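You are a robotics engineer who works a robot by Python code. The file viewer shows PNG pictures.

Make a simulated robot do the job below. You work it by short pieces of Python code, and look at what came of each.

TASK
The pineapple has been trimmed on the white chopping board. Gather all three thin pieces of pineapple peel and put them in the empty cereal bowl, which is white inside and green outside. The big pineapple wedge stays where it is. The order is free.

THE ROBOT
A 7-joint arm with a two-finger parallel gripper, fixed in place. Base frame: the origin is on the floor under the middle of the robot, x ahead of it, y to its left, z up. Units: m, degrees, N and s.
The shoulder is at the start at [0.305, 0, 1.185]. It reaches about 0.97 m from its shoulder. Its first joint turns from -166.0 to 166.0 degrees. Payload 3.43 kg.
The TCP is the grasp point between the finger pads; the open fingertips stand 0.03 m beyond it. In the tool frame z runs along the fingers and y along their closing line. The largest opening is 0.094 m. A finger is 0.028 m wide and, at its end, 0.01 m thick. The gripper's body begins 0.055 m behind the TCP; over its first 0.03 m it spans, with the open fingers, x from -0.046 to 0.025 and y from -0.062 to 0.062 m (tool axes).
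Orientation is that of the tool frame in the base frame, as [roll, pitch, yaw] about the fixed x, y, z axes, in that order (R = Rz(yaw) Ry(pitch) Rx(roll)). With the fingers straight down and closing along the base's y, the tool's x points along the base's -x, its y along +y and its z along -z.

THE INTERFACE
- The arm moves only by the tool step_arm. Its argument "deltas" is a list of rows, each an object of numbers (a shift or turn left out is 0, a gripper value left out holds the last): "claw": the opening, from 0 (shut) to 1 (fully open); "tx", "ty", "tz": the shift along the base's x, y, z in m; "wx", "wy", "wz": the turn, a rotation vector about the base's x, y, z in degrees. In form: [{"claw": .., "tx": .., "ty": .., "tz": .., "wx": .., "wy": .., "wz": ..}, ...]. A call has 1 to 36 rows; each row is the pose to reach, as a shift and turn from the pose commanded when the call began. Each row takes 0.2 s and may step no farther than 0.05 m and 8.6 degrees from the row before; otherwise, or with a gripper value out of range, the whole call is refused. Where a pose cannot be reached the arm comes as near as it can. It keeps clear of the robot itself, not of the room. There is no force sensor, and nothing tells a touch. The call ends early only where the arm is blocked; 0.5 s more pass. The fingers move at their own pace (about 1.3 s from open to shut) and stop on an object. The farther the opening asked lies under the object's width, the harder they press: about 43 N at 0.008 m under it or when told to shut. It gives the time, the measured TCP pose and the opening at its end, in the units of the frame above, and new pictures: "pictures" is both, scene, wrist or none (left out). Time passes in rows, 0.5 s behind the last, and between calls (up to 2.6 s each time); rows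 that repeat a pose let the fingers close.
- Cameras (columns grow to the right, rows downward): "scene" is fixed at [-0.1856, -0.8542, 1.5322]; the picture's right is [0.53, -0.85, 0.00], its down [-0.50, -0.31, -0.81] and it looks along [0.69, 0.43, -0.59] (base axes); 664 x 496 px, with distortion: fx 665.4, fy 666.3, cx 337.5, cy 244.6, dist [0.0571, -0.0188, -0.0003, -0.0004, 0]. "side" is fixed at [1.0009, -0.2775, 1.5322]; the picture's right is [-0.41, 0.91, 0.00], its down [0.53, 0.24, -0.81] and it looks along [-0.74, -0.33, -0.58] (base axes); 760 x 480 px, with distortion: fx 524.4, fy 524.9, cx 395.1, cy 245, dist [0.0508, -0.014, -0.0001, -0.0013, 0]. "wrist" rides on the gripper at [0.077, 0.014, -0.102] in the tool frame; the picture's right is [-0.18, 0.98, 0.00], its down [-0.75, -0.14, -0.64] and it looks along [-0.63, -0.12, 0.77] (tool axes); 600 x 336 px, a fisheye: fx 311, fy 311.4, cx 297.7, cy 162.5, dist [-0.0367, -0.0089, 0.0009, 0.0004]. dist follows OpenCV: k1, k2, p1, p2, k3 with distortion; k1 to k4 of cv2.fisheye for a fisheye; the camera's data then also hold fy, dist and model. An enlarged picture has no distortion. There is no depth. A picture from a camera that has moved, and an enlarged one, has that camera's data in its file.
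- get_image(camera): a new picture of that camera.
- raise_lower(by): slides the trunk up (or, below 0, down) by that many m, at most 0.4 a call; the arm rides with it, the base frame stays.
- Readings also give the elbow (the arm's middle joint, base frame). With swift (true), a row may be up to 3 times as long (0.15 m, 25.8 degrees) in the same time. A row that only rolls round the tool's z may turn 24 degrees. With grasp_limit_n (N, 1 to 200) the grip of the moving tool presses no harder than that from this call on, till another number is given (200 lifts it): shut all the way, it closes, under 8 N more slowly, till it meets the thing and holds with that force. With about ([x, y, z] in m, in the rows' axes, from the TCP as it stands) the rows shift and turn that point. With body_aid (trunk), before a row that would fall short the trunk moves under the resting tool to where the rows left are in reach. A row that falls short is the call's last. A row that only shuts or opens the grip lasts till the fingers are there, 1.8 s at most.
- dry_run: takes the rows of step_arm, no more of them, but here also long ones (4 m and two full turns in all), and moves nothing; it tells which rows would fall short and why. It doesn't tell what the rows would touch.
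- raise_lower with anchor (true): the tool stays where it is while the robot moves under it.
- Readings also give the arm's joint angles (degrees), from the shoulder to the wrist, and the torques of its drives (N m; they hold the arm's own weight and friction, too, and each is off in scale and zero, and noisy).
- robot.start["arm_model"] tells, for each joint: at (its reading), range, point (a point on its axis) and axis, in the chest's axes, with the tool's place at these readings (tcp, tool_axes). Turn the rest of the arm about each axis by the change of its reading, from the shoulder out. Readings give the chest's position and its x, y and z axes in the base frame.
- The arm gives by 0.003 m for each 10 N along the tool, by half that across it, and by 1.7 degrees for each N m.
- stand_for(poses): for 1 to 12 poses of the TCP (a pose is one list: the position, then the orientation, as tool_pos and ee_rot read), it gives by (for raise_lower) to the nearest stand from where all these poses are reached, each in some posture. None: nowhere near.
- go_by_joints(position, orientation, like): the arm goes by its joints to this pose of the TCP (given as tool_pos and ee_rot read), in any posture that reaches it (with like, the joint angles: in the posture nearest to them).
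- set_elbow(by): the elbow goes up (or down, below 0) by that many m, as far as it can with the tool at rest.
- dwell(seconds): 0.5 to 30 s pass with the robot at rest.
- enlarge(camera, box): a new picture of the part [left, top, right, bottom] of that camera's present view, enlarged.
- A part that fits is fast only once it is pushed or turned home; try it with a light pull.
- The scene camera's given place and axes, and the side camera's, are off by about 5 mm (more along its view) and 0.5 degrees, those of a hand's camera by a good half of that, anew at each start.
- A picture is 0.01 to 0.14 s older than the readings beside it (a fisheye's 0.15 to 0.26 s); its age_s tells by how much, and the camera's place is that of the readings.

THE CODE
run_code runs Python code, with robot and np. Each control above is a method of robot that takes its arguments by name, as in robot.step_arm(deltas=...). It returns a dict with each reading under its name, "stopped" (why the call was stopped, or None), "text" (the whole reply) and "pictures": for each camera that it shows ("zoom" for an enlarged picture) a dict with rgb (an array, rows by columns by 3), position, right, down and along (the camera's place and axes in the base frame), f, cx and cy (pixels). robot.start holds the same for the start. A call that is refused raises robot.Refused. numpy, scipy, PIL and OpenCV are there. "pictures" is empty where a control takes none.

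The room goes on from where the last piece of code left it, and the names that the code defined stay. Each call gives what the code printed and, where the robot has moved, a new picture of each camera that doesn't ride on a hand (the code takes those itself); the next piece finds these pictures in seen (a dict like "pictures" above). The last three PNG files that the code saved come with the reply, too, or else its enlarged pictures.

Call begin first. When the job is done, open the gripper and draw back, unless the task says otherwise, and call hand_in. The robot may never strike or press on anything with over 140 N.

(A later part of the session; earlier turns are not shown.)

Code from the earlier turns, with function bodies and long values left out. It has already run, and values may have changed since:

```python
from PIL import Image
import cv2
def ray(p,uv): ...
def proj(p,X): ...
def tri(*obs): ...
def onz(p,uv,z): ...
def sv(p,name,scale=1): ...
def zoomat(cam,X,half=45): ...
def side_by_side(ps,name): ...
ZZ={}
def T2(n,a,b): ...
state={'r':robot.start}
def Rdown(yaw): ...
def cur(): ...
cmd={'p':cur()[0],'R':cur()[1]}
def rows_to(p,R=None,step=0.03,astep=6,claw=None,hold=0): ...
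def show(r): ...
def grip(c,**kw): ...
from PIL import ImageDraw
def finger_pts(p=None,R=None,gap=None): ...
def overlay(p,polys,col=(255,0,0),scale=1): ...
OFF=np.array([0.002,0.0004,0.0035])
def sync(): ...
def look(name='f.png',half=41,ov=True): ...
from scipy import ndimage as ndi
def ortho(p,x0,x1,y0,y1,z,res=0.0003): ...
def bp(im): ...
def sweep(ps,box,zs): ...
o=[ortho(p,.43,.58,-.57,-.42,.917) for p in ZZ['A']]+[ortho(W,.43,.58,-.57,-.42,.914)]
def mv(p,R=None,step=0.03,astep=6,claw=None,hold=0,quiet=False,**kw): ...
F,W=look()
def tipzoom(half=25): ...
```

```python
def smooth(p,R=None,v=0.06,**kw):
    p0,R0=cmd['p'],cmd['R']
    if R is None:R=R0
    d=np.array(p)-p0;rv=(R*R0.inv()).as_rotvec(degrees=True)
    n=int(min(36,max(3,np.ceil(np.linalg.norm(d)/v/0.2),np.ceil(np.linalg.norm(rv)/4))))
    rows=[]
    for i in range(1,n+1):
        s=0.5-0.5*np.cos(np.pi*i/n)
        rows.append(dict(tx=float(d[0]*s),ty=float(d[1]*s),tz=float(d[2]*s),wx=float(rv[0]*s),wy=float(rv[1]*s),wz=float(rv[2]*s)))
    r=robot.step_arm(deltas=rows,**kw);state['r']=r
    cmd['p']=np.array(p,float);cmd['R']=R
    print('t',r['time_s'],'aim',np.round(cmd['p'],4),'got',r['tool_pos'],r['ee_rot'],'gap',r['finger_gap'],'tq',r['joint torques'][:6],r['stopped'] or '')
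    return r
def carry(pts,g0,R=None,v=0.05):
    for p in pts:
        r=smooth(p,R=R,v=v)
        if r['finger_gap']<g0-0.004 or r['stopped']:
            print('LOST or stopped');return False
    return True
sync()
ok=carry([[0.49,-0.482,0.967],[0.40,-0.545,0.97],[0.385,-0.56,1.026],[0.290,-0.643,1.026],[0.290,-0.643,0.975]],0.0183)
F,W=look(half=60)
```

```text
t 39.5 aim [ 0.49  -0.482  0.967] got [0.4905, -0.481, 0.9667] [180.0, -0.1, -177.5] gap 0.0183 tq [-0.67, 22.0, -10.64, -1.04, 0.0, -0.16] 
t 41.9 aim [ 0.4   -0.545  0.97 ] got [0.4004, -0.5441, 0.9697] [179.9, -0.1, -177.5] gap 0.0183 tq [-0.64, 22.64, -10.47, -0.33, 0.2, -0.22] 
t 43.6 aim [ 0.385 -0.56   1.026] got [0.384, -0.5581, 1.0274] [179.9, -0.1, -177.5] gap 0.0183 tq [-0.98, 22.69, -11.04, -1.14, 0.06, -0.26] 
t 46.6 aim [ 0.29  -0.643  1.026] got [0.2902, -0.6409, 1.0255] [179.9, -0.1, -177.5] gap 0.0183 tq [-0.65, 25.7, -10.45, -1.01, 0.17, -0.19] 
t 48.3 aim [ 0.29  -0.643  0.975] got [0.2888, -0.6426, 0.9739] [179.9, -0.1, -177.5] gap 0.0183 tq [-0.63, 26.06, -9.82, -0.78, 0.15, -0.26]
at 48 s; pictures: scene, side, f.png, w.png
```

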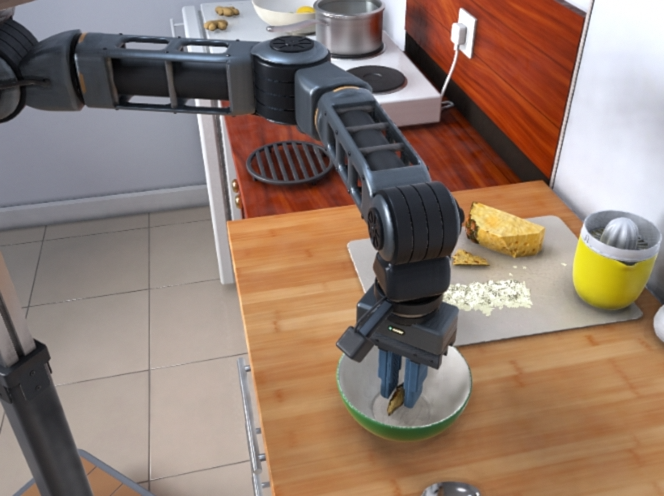

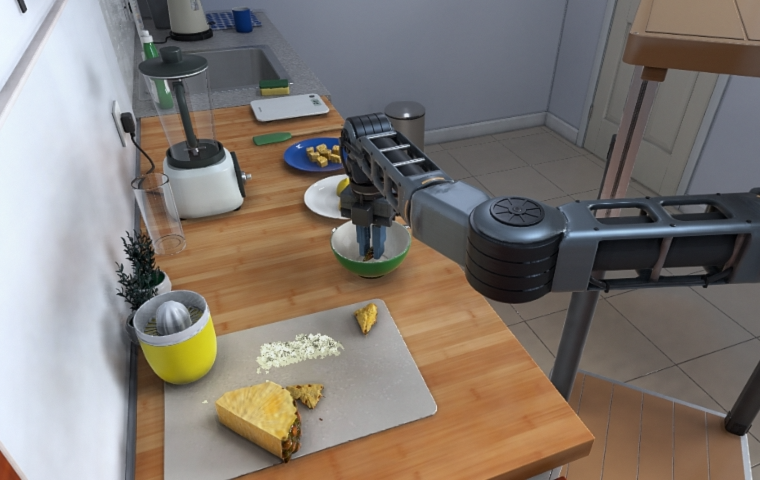

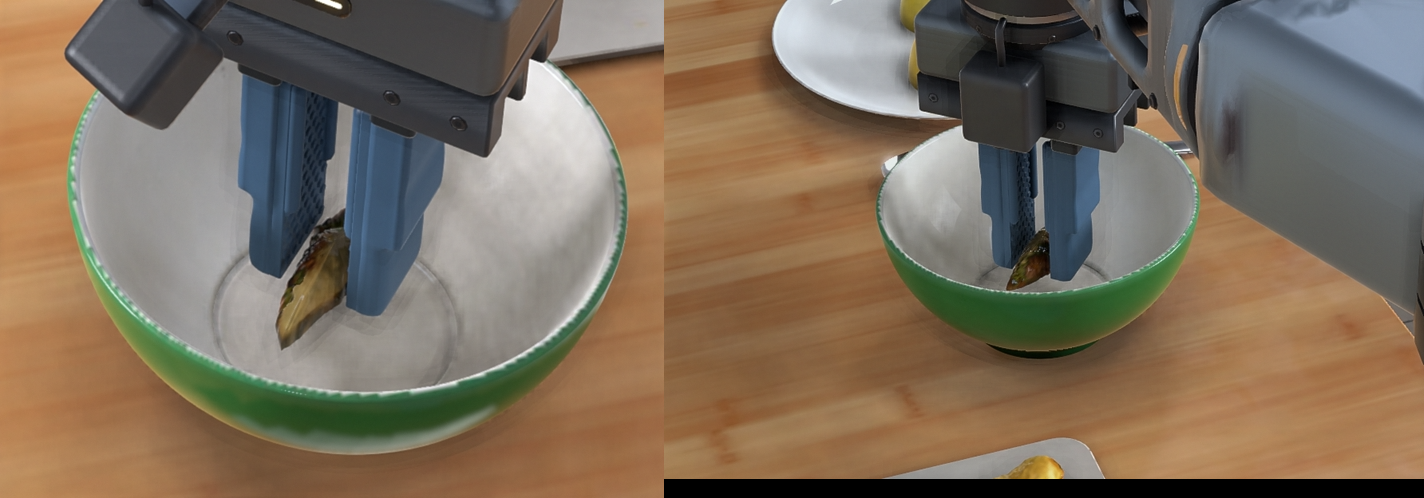

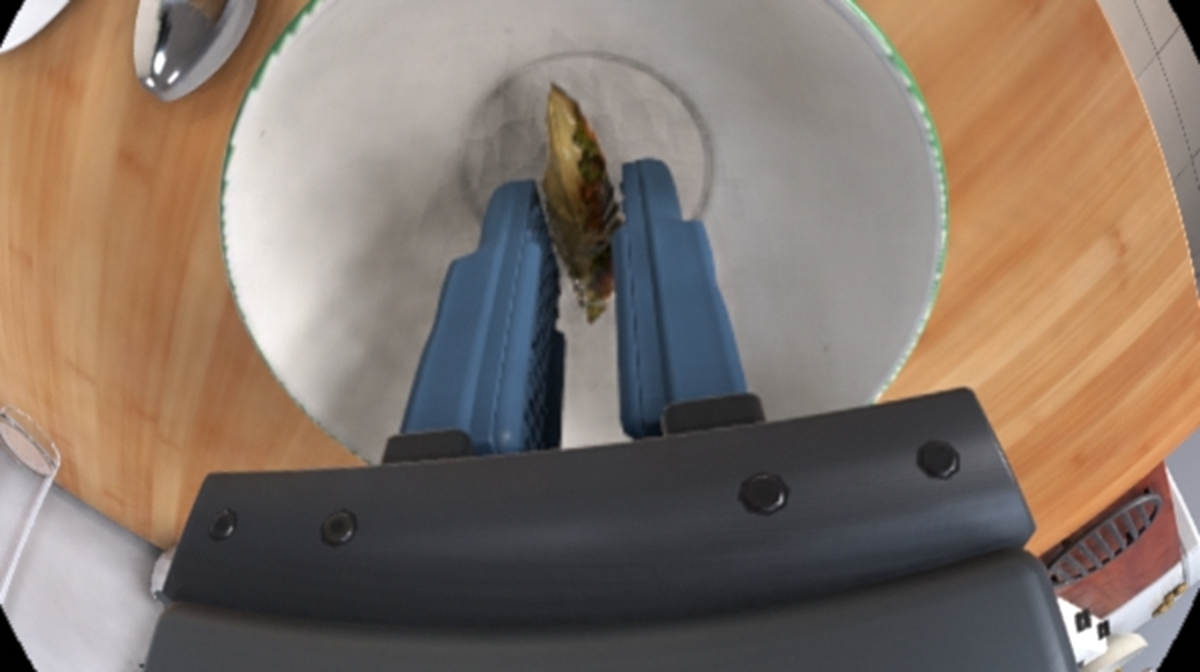

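```python
sync()
smooth([0.289,-0.642,0.961],v=0.02)
grip(0.36)
smooth([0.289,-0.642,1.05],v=0.07)
smooth([0.4235,-0.5895,1.04],Rdown(12),v=0.09)
grip(0.72)
sync()
smooth([0.4235,-0.5895,0.975],v=0.06)
F,W=look(half=50)
o=[ortho(p,.36,.50,-.66,-.52,.924) for p in ZZ['B']]
Image.fromarray(np.concatenate(o,1)).save('o.png')
```

```text
t 49.4 aim [ 0.289 -0.642  0.961] got [0.2897, -0.6412, 0.96] [179.9, -0.1, -177.5] gap 0.0183 tq [-0.73, 26.58, -10.46, -0.28, -0.05, -0.07] 
{'stopped': None, 'time_s': 50.2, 'tool_pos': [0.2893, -0.6421, 0.9623], 'ee_rot': [179.9, -0.2, -177.5], 'finger_gap': 0.0339, 'joint angles': [55.1, 88.0, 90.9, 77.7, 91.6, 88.7, 44.8], 'joint torques': [-0.75, 25.63, -10.55, -0.83, 0.04, -0.15, 0.05], 'elbow': [0.5031, -0.3487, 1.1776]}
t 52.0 aim [ 0.289 -0.642  1.05 ] got [0.2894, -0.6398, 1.051] [179.8, -0.2, -177.7] gap 0.0339 tq [-0.6, 25.75, -9.72, -1.55, 0.08, -0.23] 
t 54.1 aim [ 0.4235 -0.5895  1.04  ] got [0.4244, -0.5879, 1.0398] [180.0, 0.3, -168.1] gap 0.0339 tq [0.39, 25.03, -11.09, -1.06, 0.03, -0.13] 
{'stopped': None, 'time_s': 55.0, 'tool_pos': [0.4249, -0.588, 1.04], 'ee_rot': [179.9, 0.3, -168.1], 'finger_gap': 0.0682, 'joint angles': [37.6, 92.3, 85.9, 88.1, 88.0, 94.5, 42.1], 'joint torques': [-0.49, 24.55, -10.65, -1.52, 0.03, -0.17, 0.03], 'elbow': [0.5996, -0.2782, 1.2187]}
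t 56.6 aim [ 0.4235 -0.5895  0.975 ] got [0.4226, -0.5897, 0.9764] [179.9, 0.3, -168.1] gap 0.0682 tq [-1.0, 24.02, -10.46, -0.16, 0.1, -0.24]
at 57 s; pictures: scene, side, f.png, w.png, o.png
```

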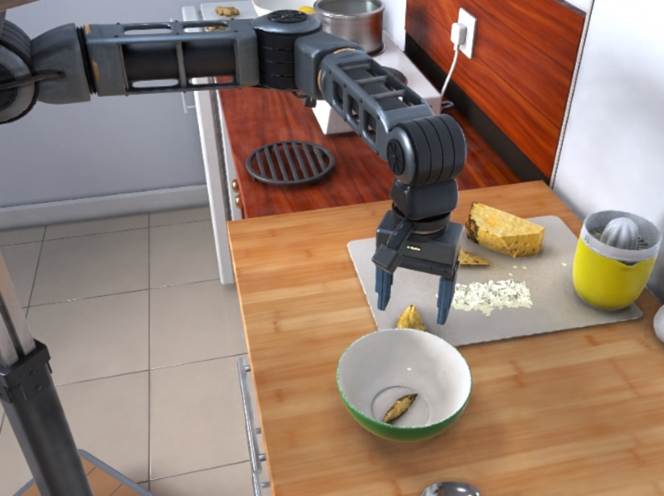

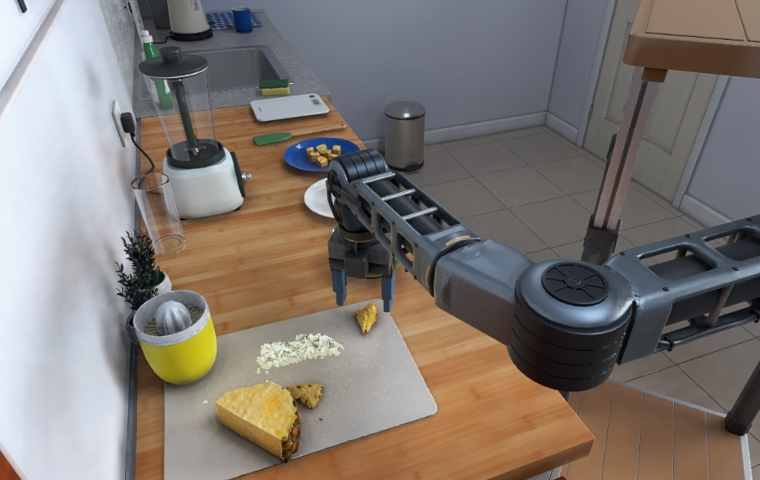

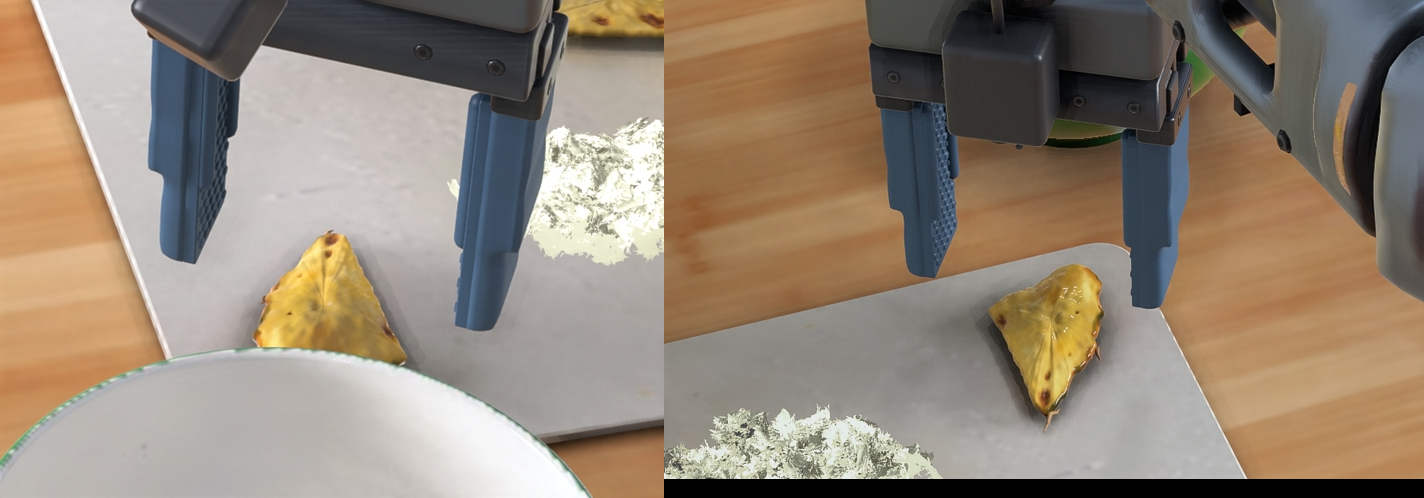

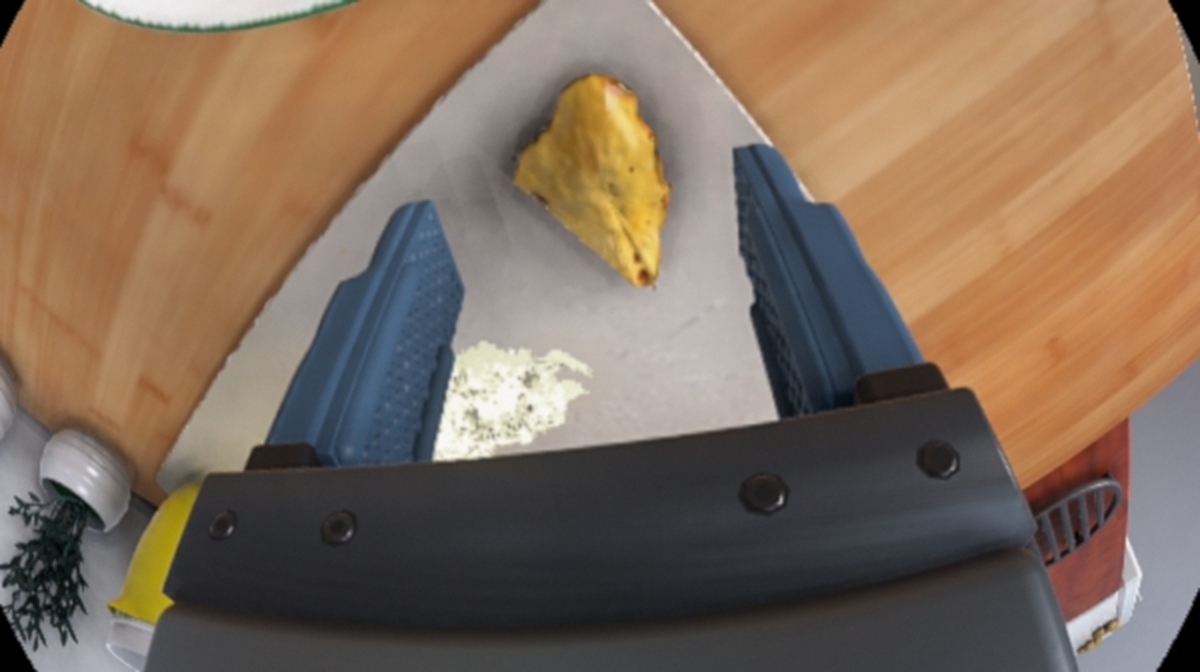

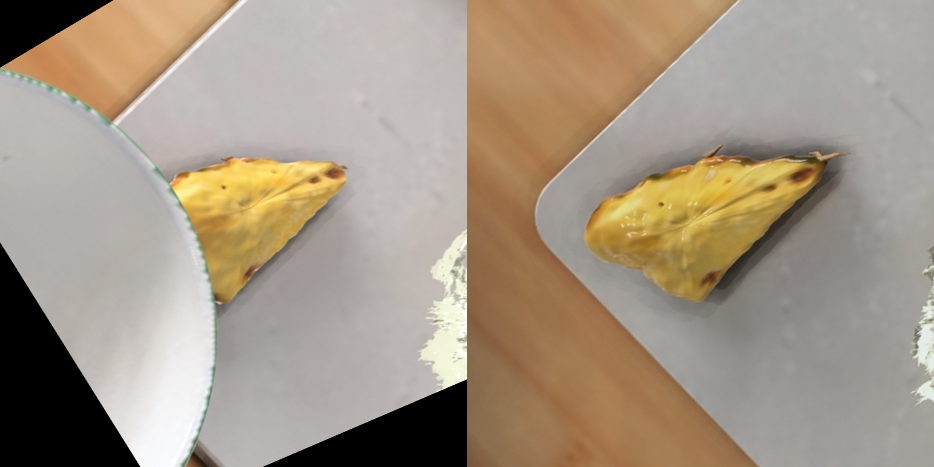

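```python
sync()
smooth([0.4225,-0.589,0.950],Rdown(15),v=0.03)
sync()
mv([0.4225,-0.589,0.9455],step=0.003,hold=2)
mv([0.4225,-0.589,0.9435],hold=2)
side_by_side(tipzoom(36),'g0.png')
Wb=robot.get_image(camera='wrist')['pictures']['wrist'];sv(Wb,'w.png',2)
```

```text
t 57.9 aim [ 0.4225 -0.589   0.95  ] got [0.4226, -0.5885, 0.9499] [-179.9, 0.3, -164.9] gap 0.0682 tq [-0.7, 24.46, -10.36, -0.34, 0.15, -0.28] 
t 58.9 aim [ 0.4225 -0.589   0.9455] got [0.4222, -0.5889, 0.9449] [-179.9, 0.3, -165.0] gap 0.0682 tq [-0.17, 24.3, -10.67, -0.63, 0.17, -0.16] chest [0.3072, -0.0011, 1.1899] 
t 59.7 aim [ 0.4225 -0.589   0.9435] got [0.4213, -0.5889, 0.9444] [-179.9, 0.2, -164.9] gap 0.068 tq [-0.73, 23.34, -9.65, -0.43, -0.07, 0.0] chest [0.3072, -0.0011, 1.19]
at 60 s; pictures: scene, side, g0.png, w.png
```

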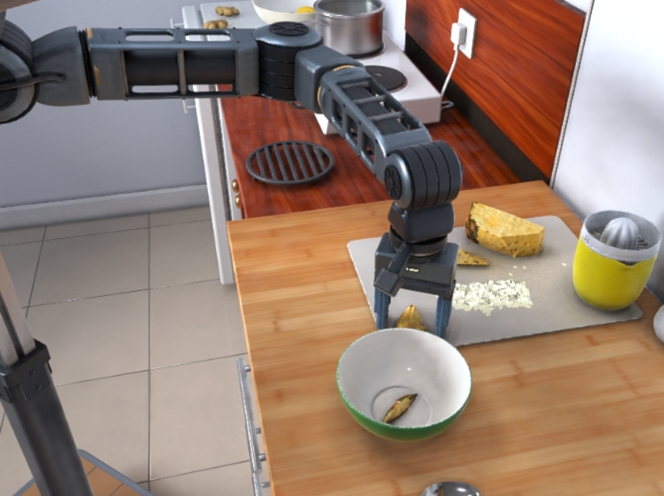

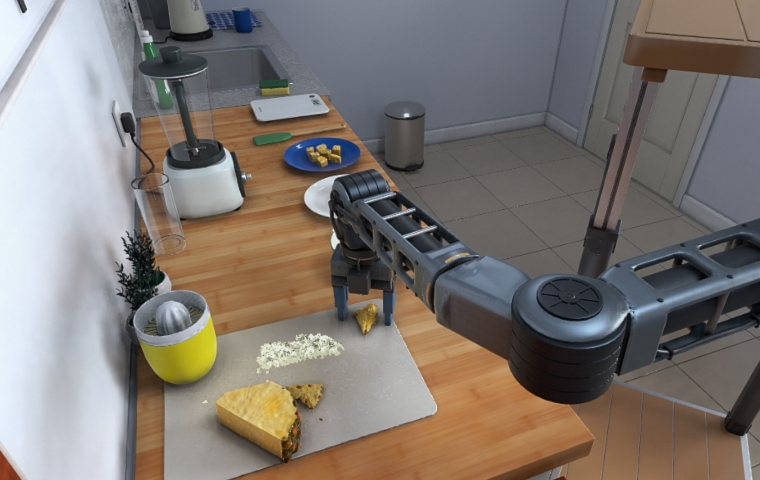

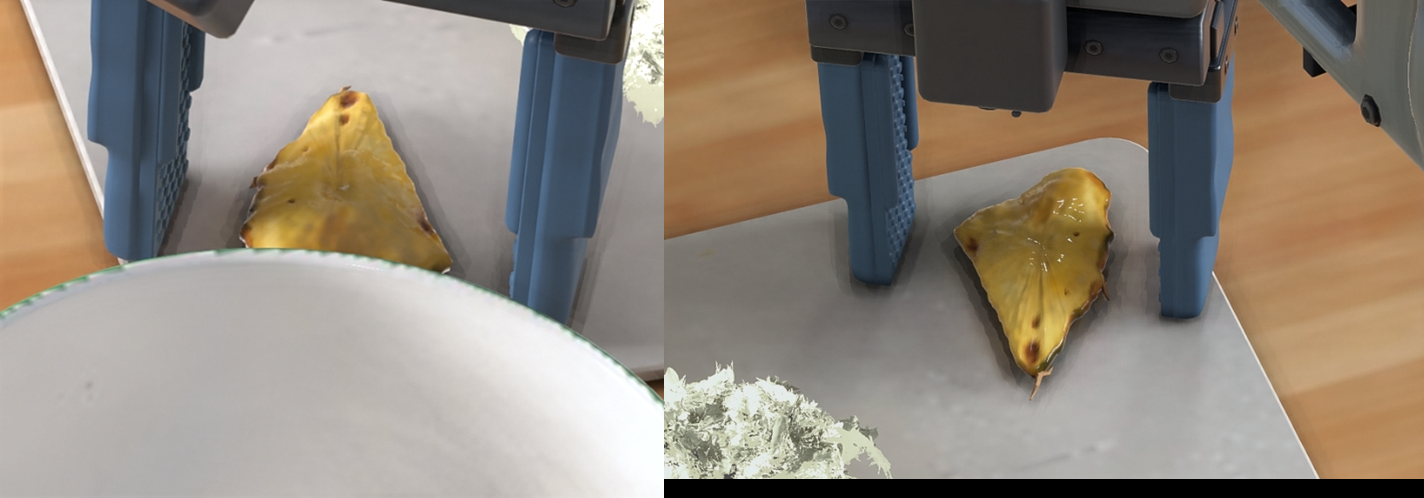

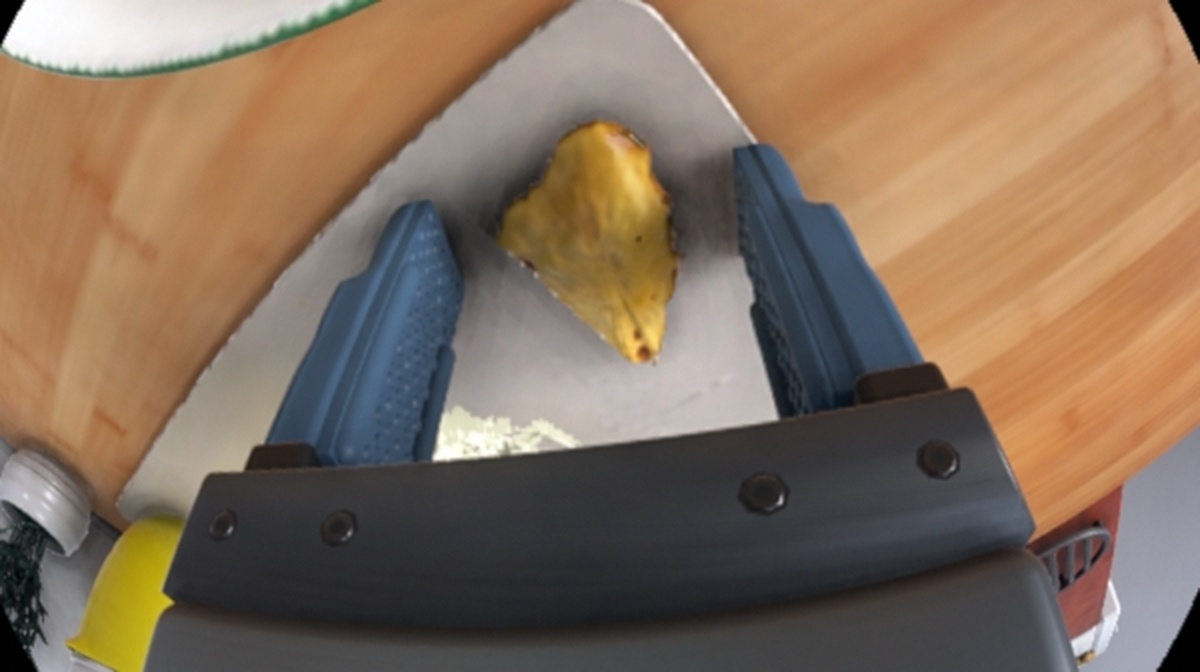

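```python
mv([0.4225,-0.589,0.9442],hold=0)
grip(0,grasp_limit_n=4)
for i in range(2):
    r=robot.dwell(seconds=0.6);state['r']=r;print(r['time_s'],r['finger_gap'],r['tool_pos'])
smooth([0.4225,-0.589,0.956],v=0.015)
side_by_side(tipzoom(30),'g1.png')
for i in range(4):
    r=robot.dwell(seconds=1.0);state['r']=r;print(r['time_s'],r['finger_gap'],r['tool_pos'])
side_by_side(tipzoom(30),'g2.png')
Wb=robot.get_image(camera='wrist')['pictures']['wrist'];sv(Wb,'w.png',2)
```

```text
t 60.0 aim [ 0.4225 -0.589   0.9442] got [0.4213, -0.5888, 0.9443] [-179.9, 0.2, -164.9] gap 0.0681 tq [-1.44, 23.06, -9.9, -1.24, 0.13, -0.09] chest [0.3072, -0.0011, 1.1899] 
{'stopped': None, 'time_s': 62.8, 'tool_pos': [0.4237, -0.5899, 0.944], 'ee_rot': [179.8, -0.2, -164.8], 'finger_gap': 0.0391, 'joint angles': [37.7, 86.3, 91.5, 87.8, 93.5, 88.4, 39.3], 'joint torques': [-0.21, 24.36, -10.9, -0.59, 0.03, -0.12, 0.1], 'elbow': [0.5966, -0.2778, 1.1639]}
63.4 0.0389 [0.4237, -0.5899, 0.944]
64.0 0.0389 [0.4237, -0.5899, 0.944]
t 65.1 aim [ 0.4225 -0.589   0.956 ] got [0.4228, -0.5905, 0.9561] [179.8, -0.2, -164.8] gap 0.0389 tq [-0.47, 24.8, -10.33, -0.51, -0.05, -0.07] 
66.1 0.0389 [0.4227, -0.5904, 0.9559]
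67.1 0.0389 [0.4227, -0.5904, 0.9559]
68.1 0.0389 [0.4227, -0.5904, 0.9559]
69.1 0.0389 [0.4228, -0.5904, 0.9559]
at 69 s; pictures: scene, side, g1.png, g2.png, w.png
```

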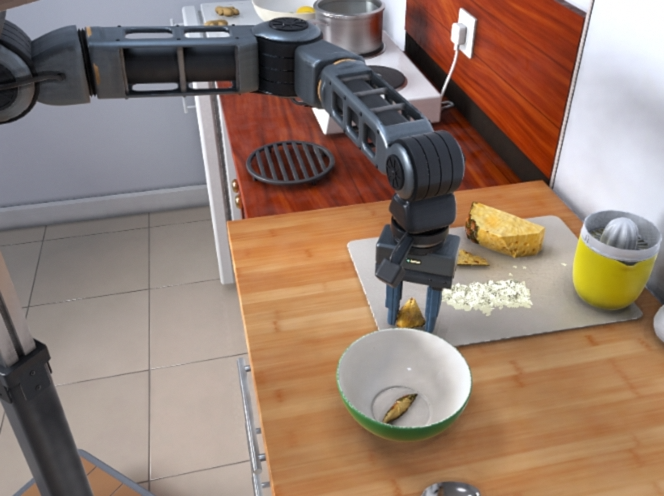

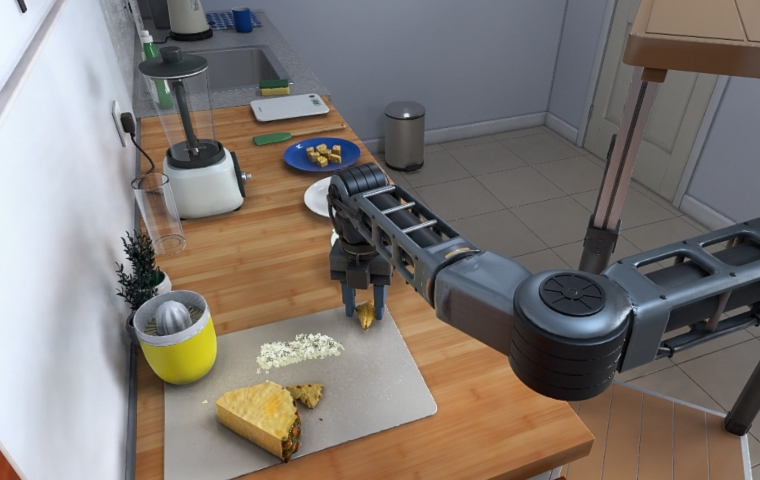

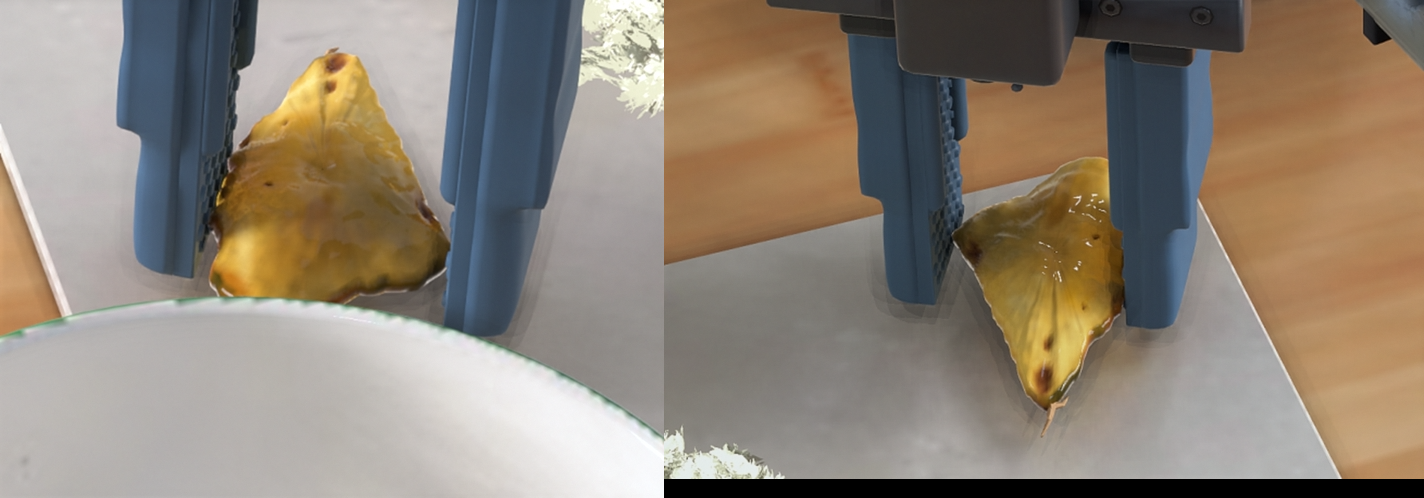

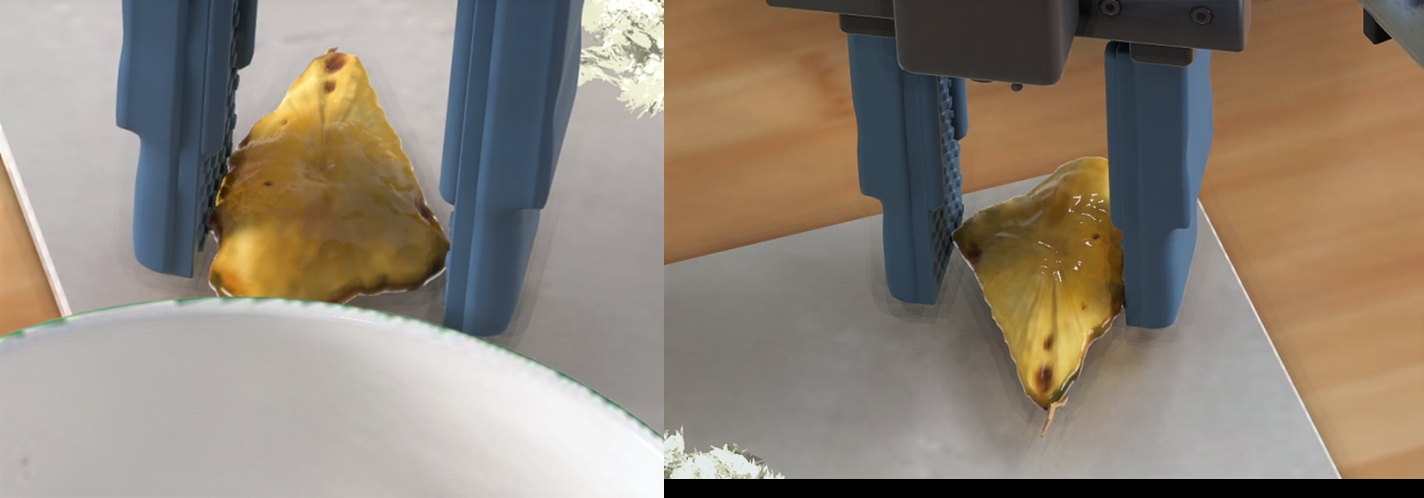

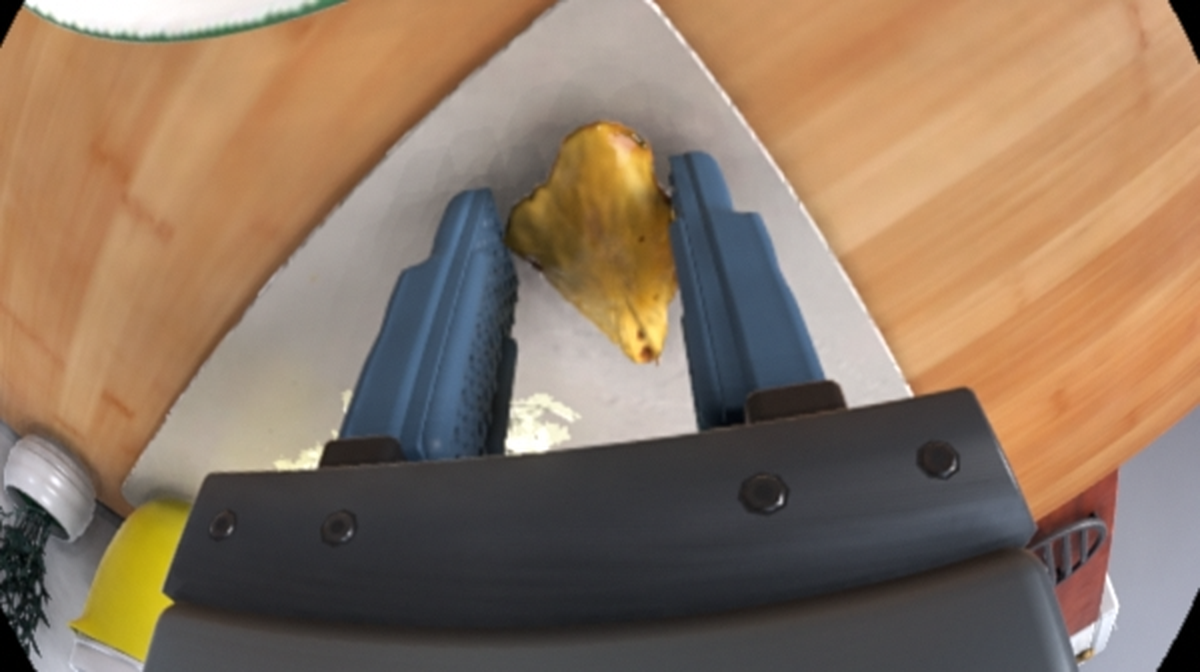

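```python
sync()
ok=carry([[0.4225,-0.59,1.028],[0.285,-0.644,1.028],[0.285,-0.644,0.972]],0.0389)
F,W=look(half=60)
```

```text
t 71.0 aim [ 0.4225 -0.59    1.028 ] got [0.423, -0.5899, 1.0264] [179.8, -0.2, -164.8] gap 0.0389 tq [-0.06, 25.23, -10.72, -1.74, 0.01, -0.03] 
t 74.3 aim [ 0.285 -0.644  1.028] got [0.2855, -0.6437, 1.0271] [179.8, -0.2, -164.8] gap 0.0389 tq [-0.35, 26.77, -10.26, -1.76, 0.13, -0.2] 
t 75.8 aim [ 0.285 -0.644  0.972] got [0.2831, -0.644, 0.9708] [179.8, -0.2, -164.8] gap 0.0389 tq [-0.59, 26.54, -9.91, -0.75, 0.11, -0.26]
at 76 s; pictures: scene, side, f.png, w.png
```

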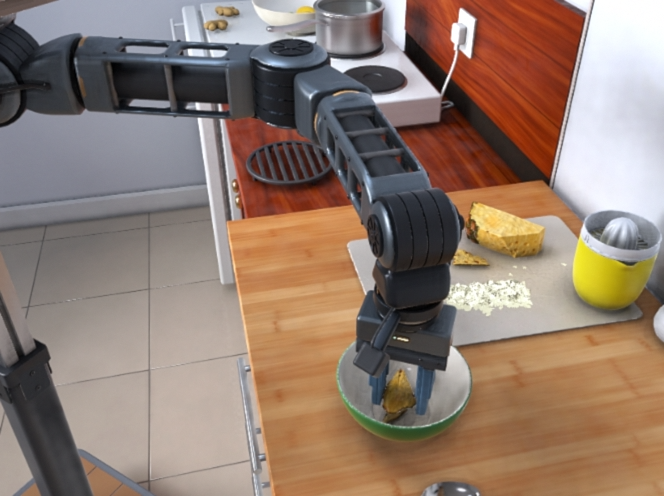

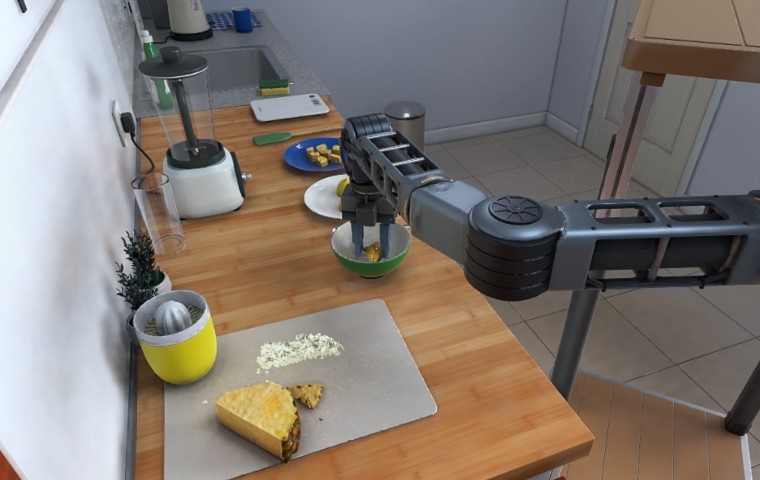

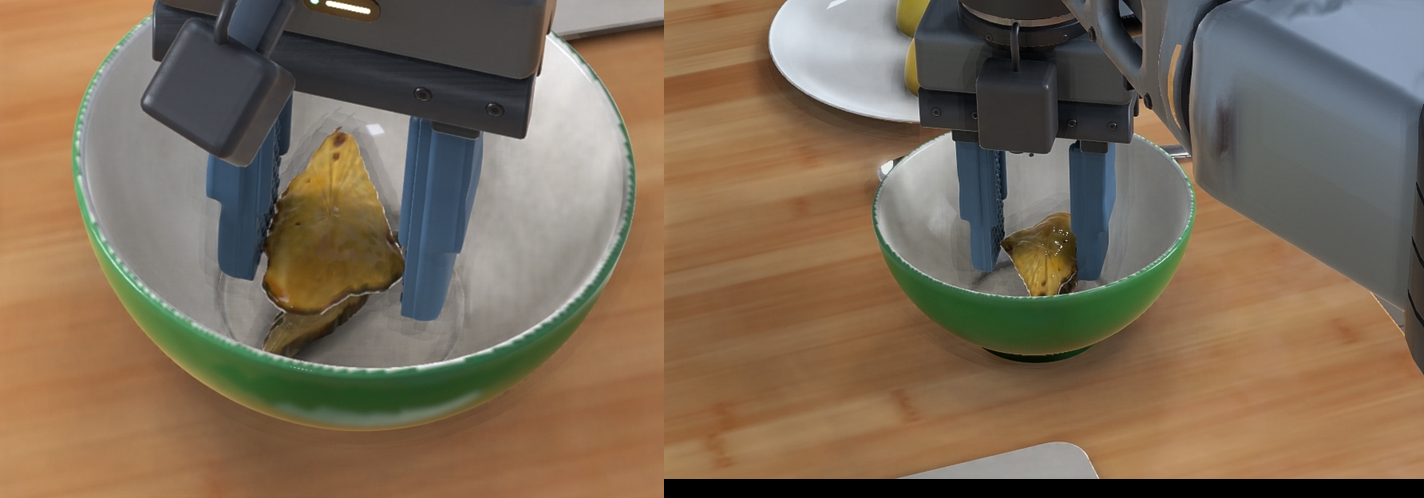

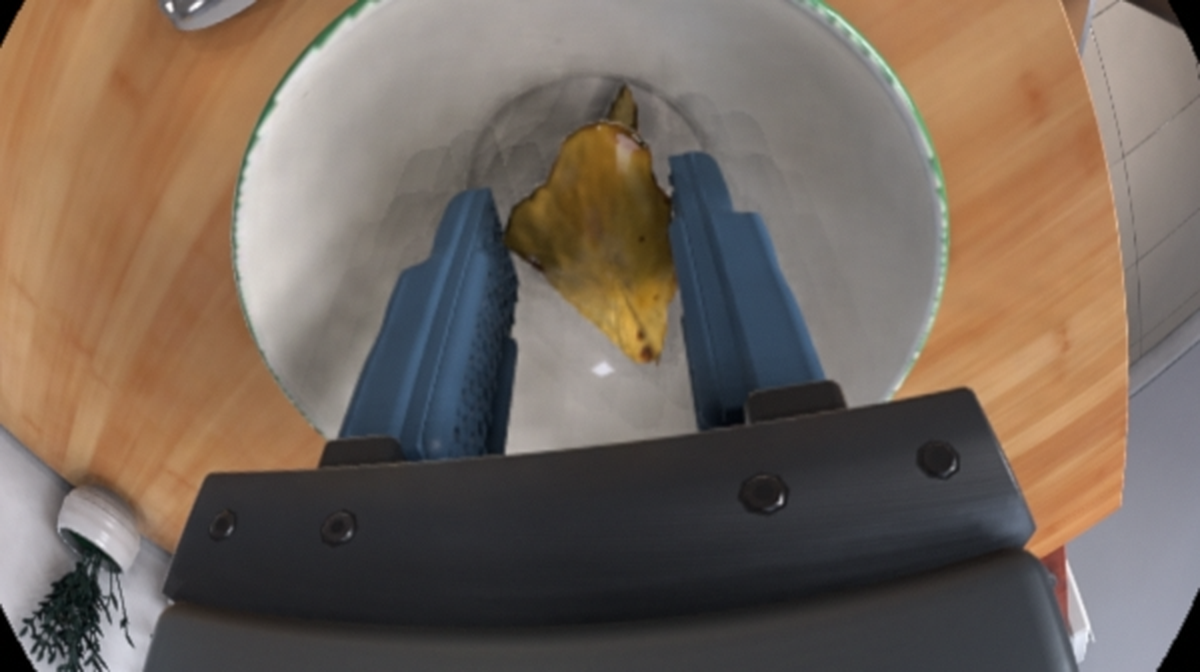

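```python
sync()
smooth([0.284,-0.644,0.968],v=0.02)
grip(0.56)
smooth([0.284,-0.644,1.06],v=0.06)
F,W=look(half=70)
def grid(im,x0,y1,res,stepm=0.01):
    im=Image.fromarray(im);d=ImageDraw.Draw(im)
    x=np.ceil(x0/stepm)*stepm
    while (x-x0)/res<im.width:
        d.line([((x-x0)/res,0),((x-x0)/res,6)],fill=(0,0,255));d.text(((x-x0)/res-8,8),'%.2f'%x,fill=(0,0,255));x+=stepm
    y=np.floor(y1/stepm)*stepm
    while (y1-y)/res<im.height:
        d.line([(0,(y1-y)/res),(6,(y1-y)/res)],fill=(0,0,255));d.text((8,(y1-y)/res-5),'%.2f'%y,fill=(0,0,255));y-=stepm
    return np.array(im)
o=[grid(ortho(p,.55,.67,-.66,-.54,.923,res=.0002),.55,-.54,.0002) for p in ZZ['C']]
Image.fromarray(np.concatenate(o,1)).save('o.png')
```

```text
t 76.9 aim [ 0.284 -0.644  0.968] got [0.2872, -0.6442, 0.9689] [179.8, -0.2, -164.8] gap 0.0389 tq [0.07, 26.71, -10.29, -0.9, 0.08, -0.1] 
{'stopped': None, 'time_s': 77.6, 'tool_pos': [0.2862, -0.6452, 0.9678], 'ee_rot': [179.7, -0.3, -164.8], 'finger_gap': 0.0529, 'joint angles': [55.8, 89.2, 90.6, 76.8, 90.4, 89.2, 32.3], 'joint torques': [-0.56, 25.78, -10.13, -1.06, 0.12, -0.23, -0.01], 'elbow': [0.498, -0.3521, 1.1825]}
t 79.7 aim [ 0.284 -0.644  1.06 ] got [0.2864, -0.6435, 1.0579] [179.7, -0.3, -164.8] gap 0.0529 tq [0.04, 26.59, -9.77, -1.85, 0.09, -0.06]
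at 80 s; pictures: scene, side, f.png, w.png, o.png
```

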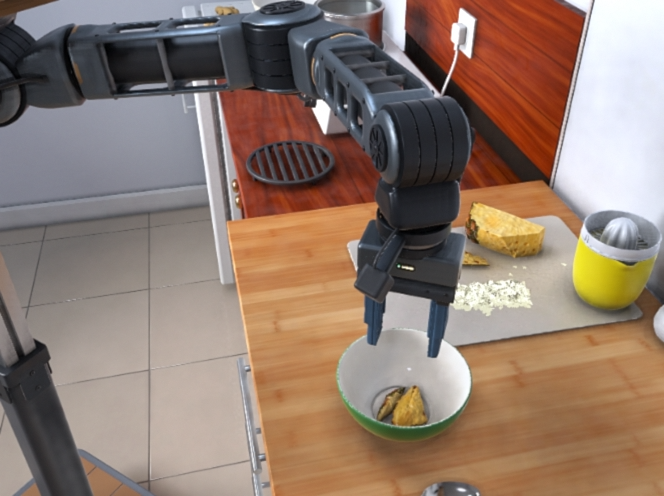

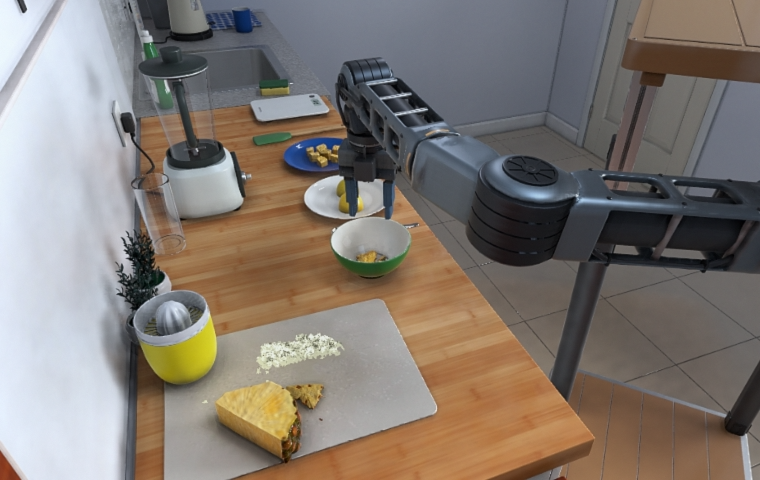

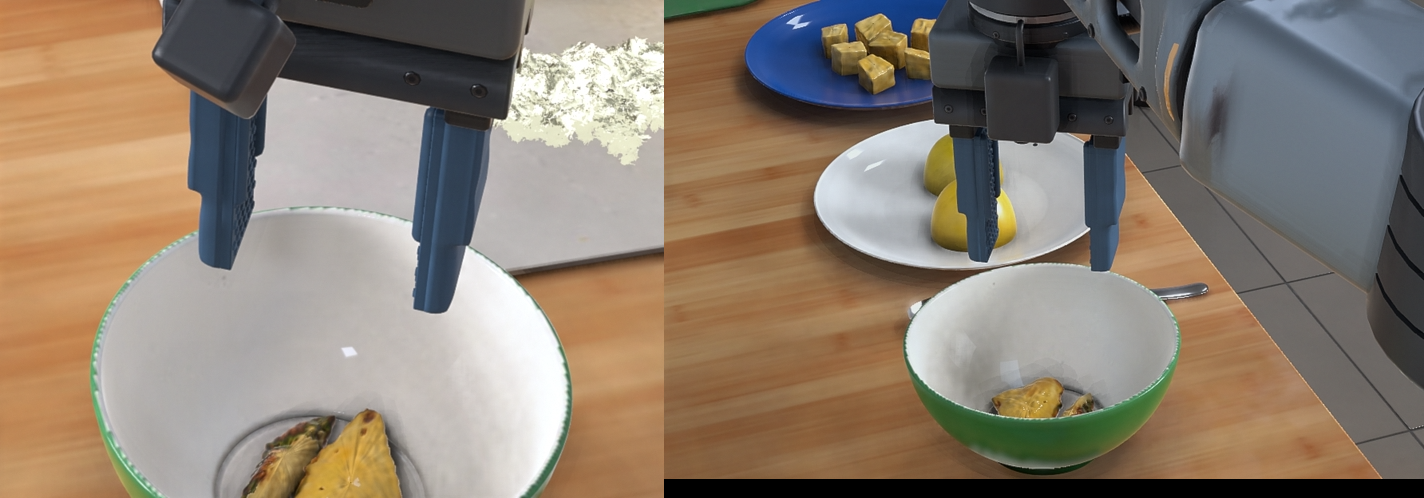

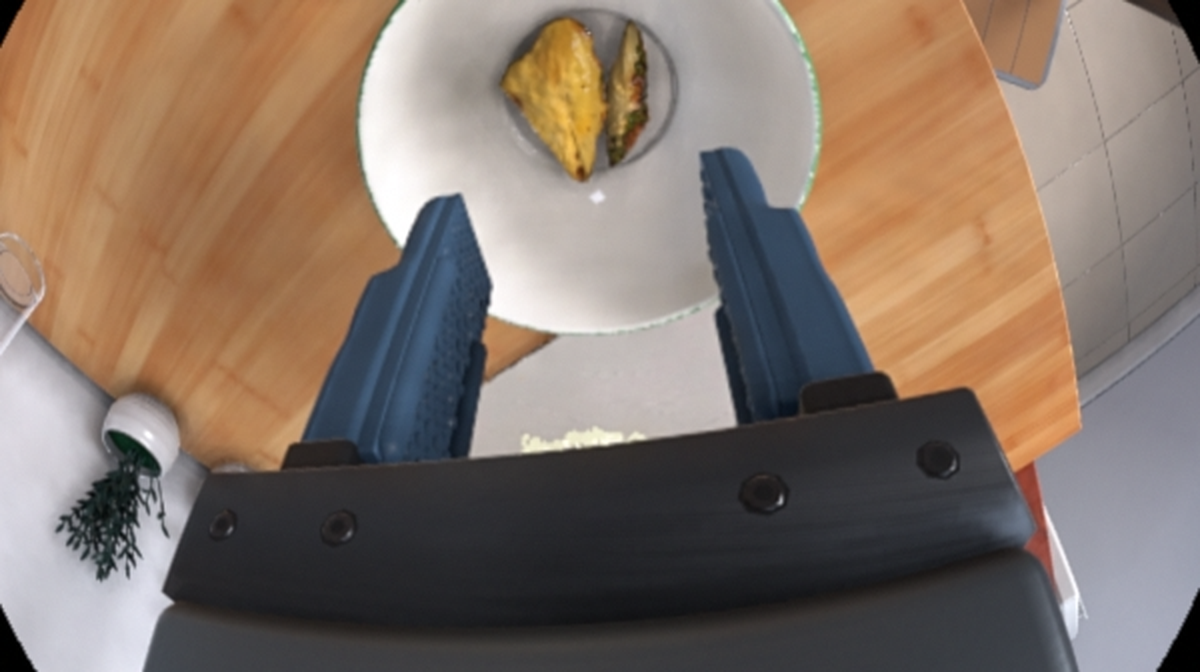

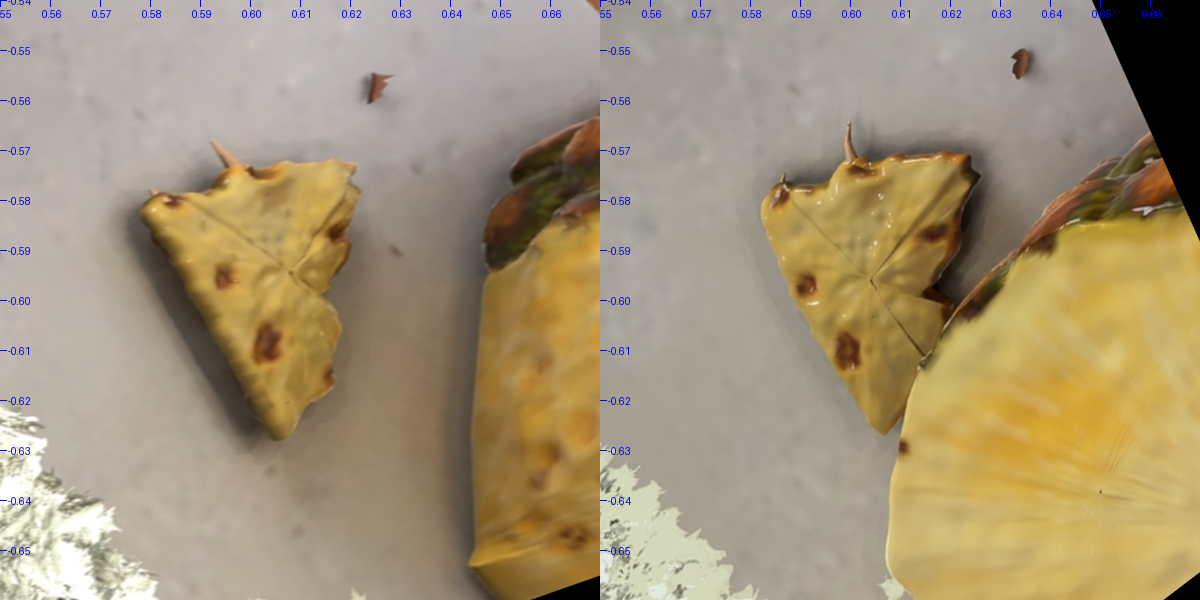

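```python
sync()
smooth([0.600,-0.6004,1.06],Rdown(3),v=0.10)
grip(0.78)
sync()
smooth([0.602,-0.6004,0.997],v=0.05)
F,W=look(half=50)
p,R=cur()
land=[q+OFF for q in finger_pts(np.array([p[0],p[1],0.944]),R)]
now=[q+OFF for q in finger_pts()]
side_by_side([overlay(f,land+now) for f in F],'f.png')
```

```text
t 83.3 aim [ 0.6    -0.6004  1.06  ] got [0.5998, -0.6003, 1.061] [179.8, 0.1, -176.6] gap 0.0529 tq [-0.33, 27.52, -9.16, -1.43, 0.12, -0.08] 
{'stopped': None, 'time_s': 84.1, 'tool_pos': [0.5995, -0.6001, 1.0612], 'ee_rot': [179.7, 0.1, -176.6], 'finger_gap': 0.073, 'joint angles': [31.8, 95.5, 85.6, 68.5, 86.6, 96.3, 76.0], 'joint torques': [-0.26, 27.21, -9.55, -1.48, 0.05, -0.21, 0.06], 'elbow': [0.6268, -0.2453, 1.2289]}
t 86.0 aim [ 0.602  -0.6004  0.997 ] got [0.6028, -0.6015, 0.998] [179.7, 0.0, -176.6] gap 0.073 tq [-0.86, 27.01, -9.49, -1.4, 0.16, -0.2]
at 86 s; pictures: scene, side, w.png, f.png
```

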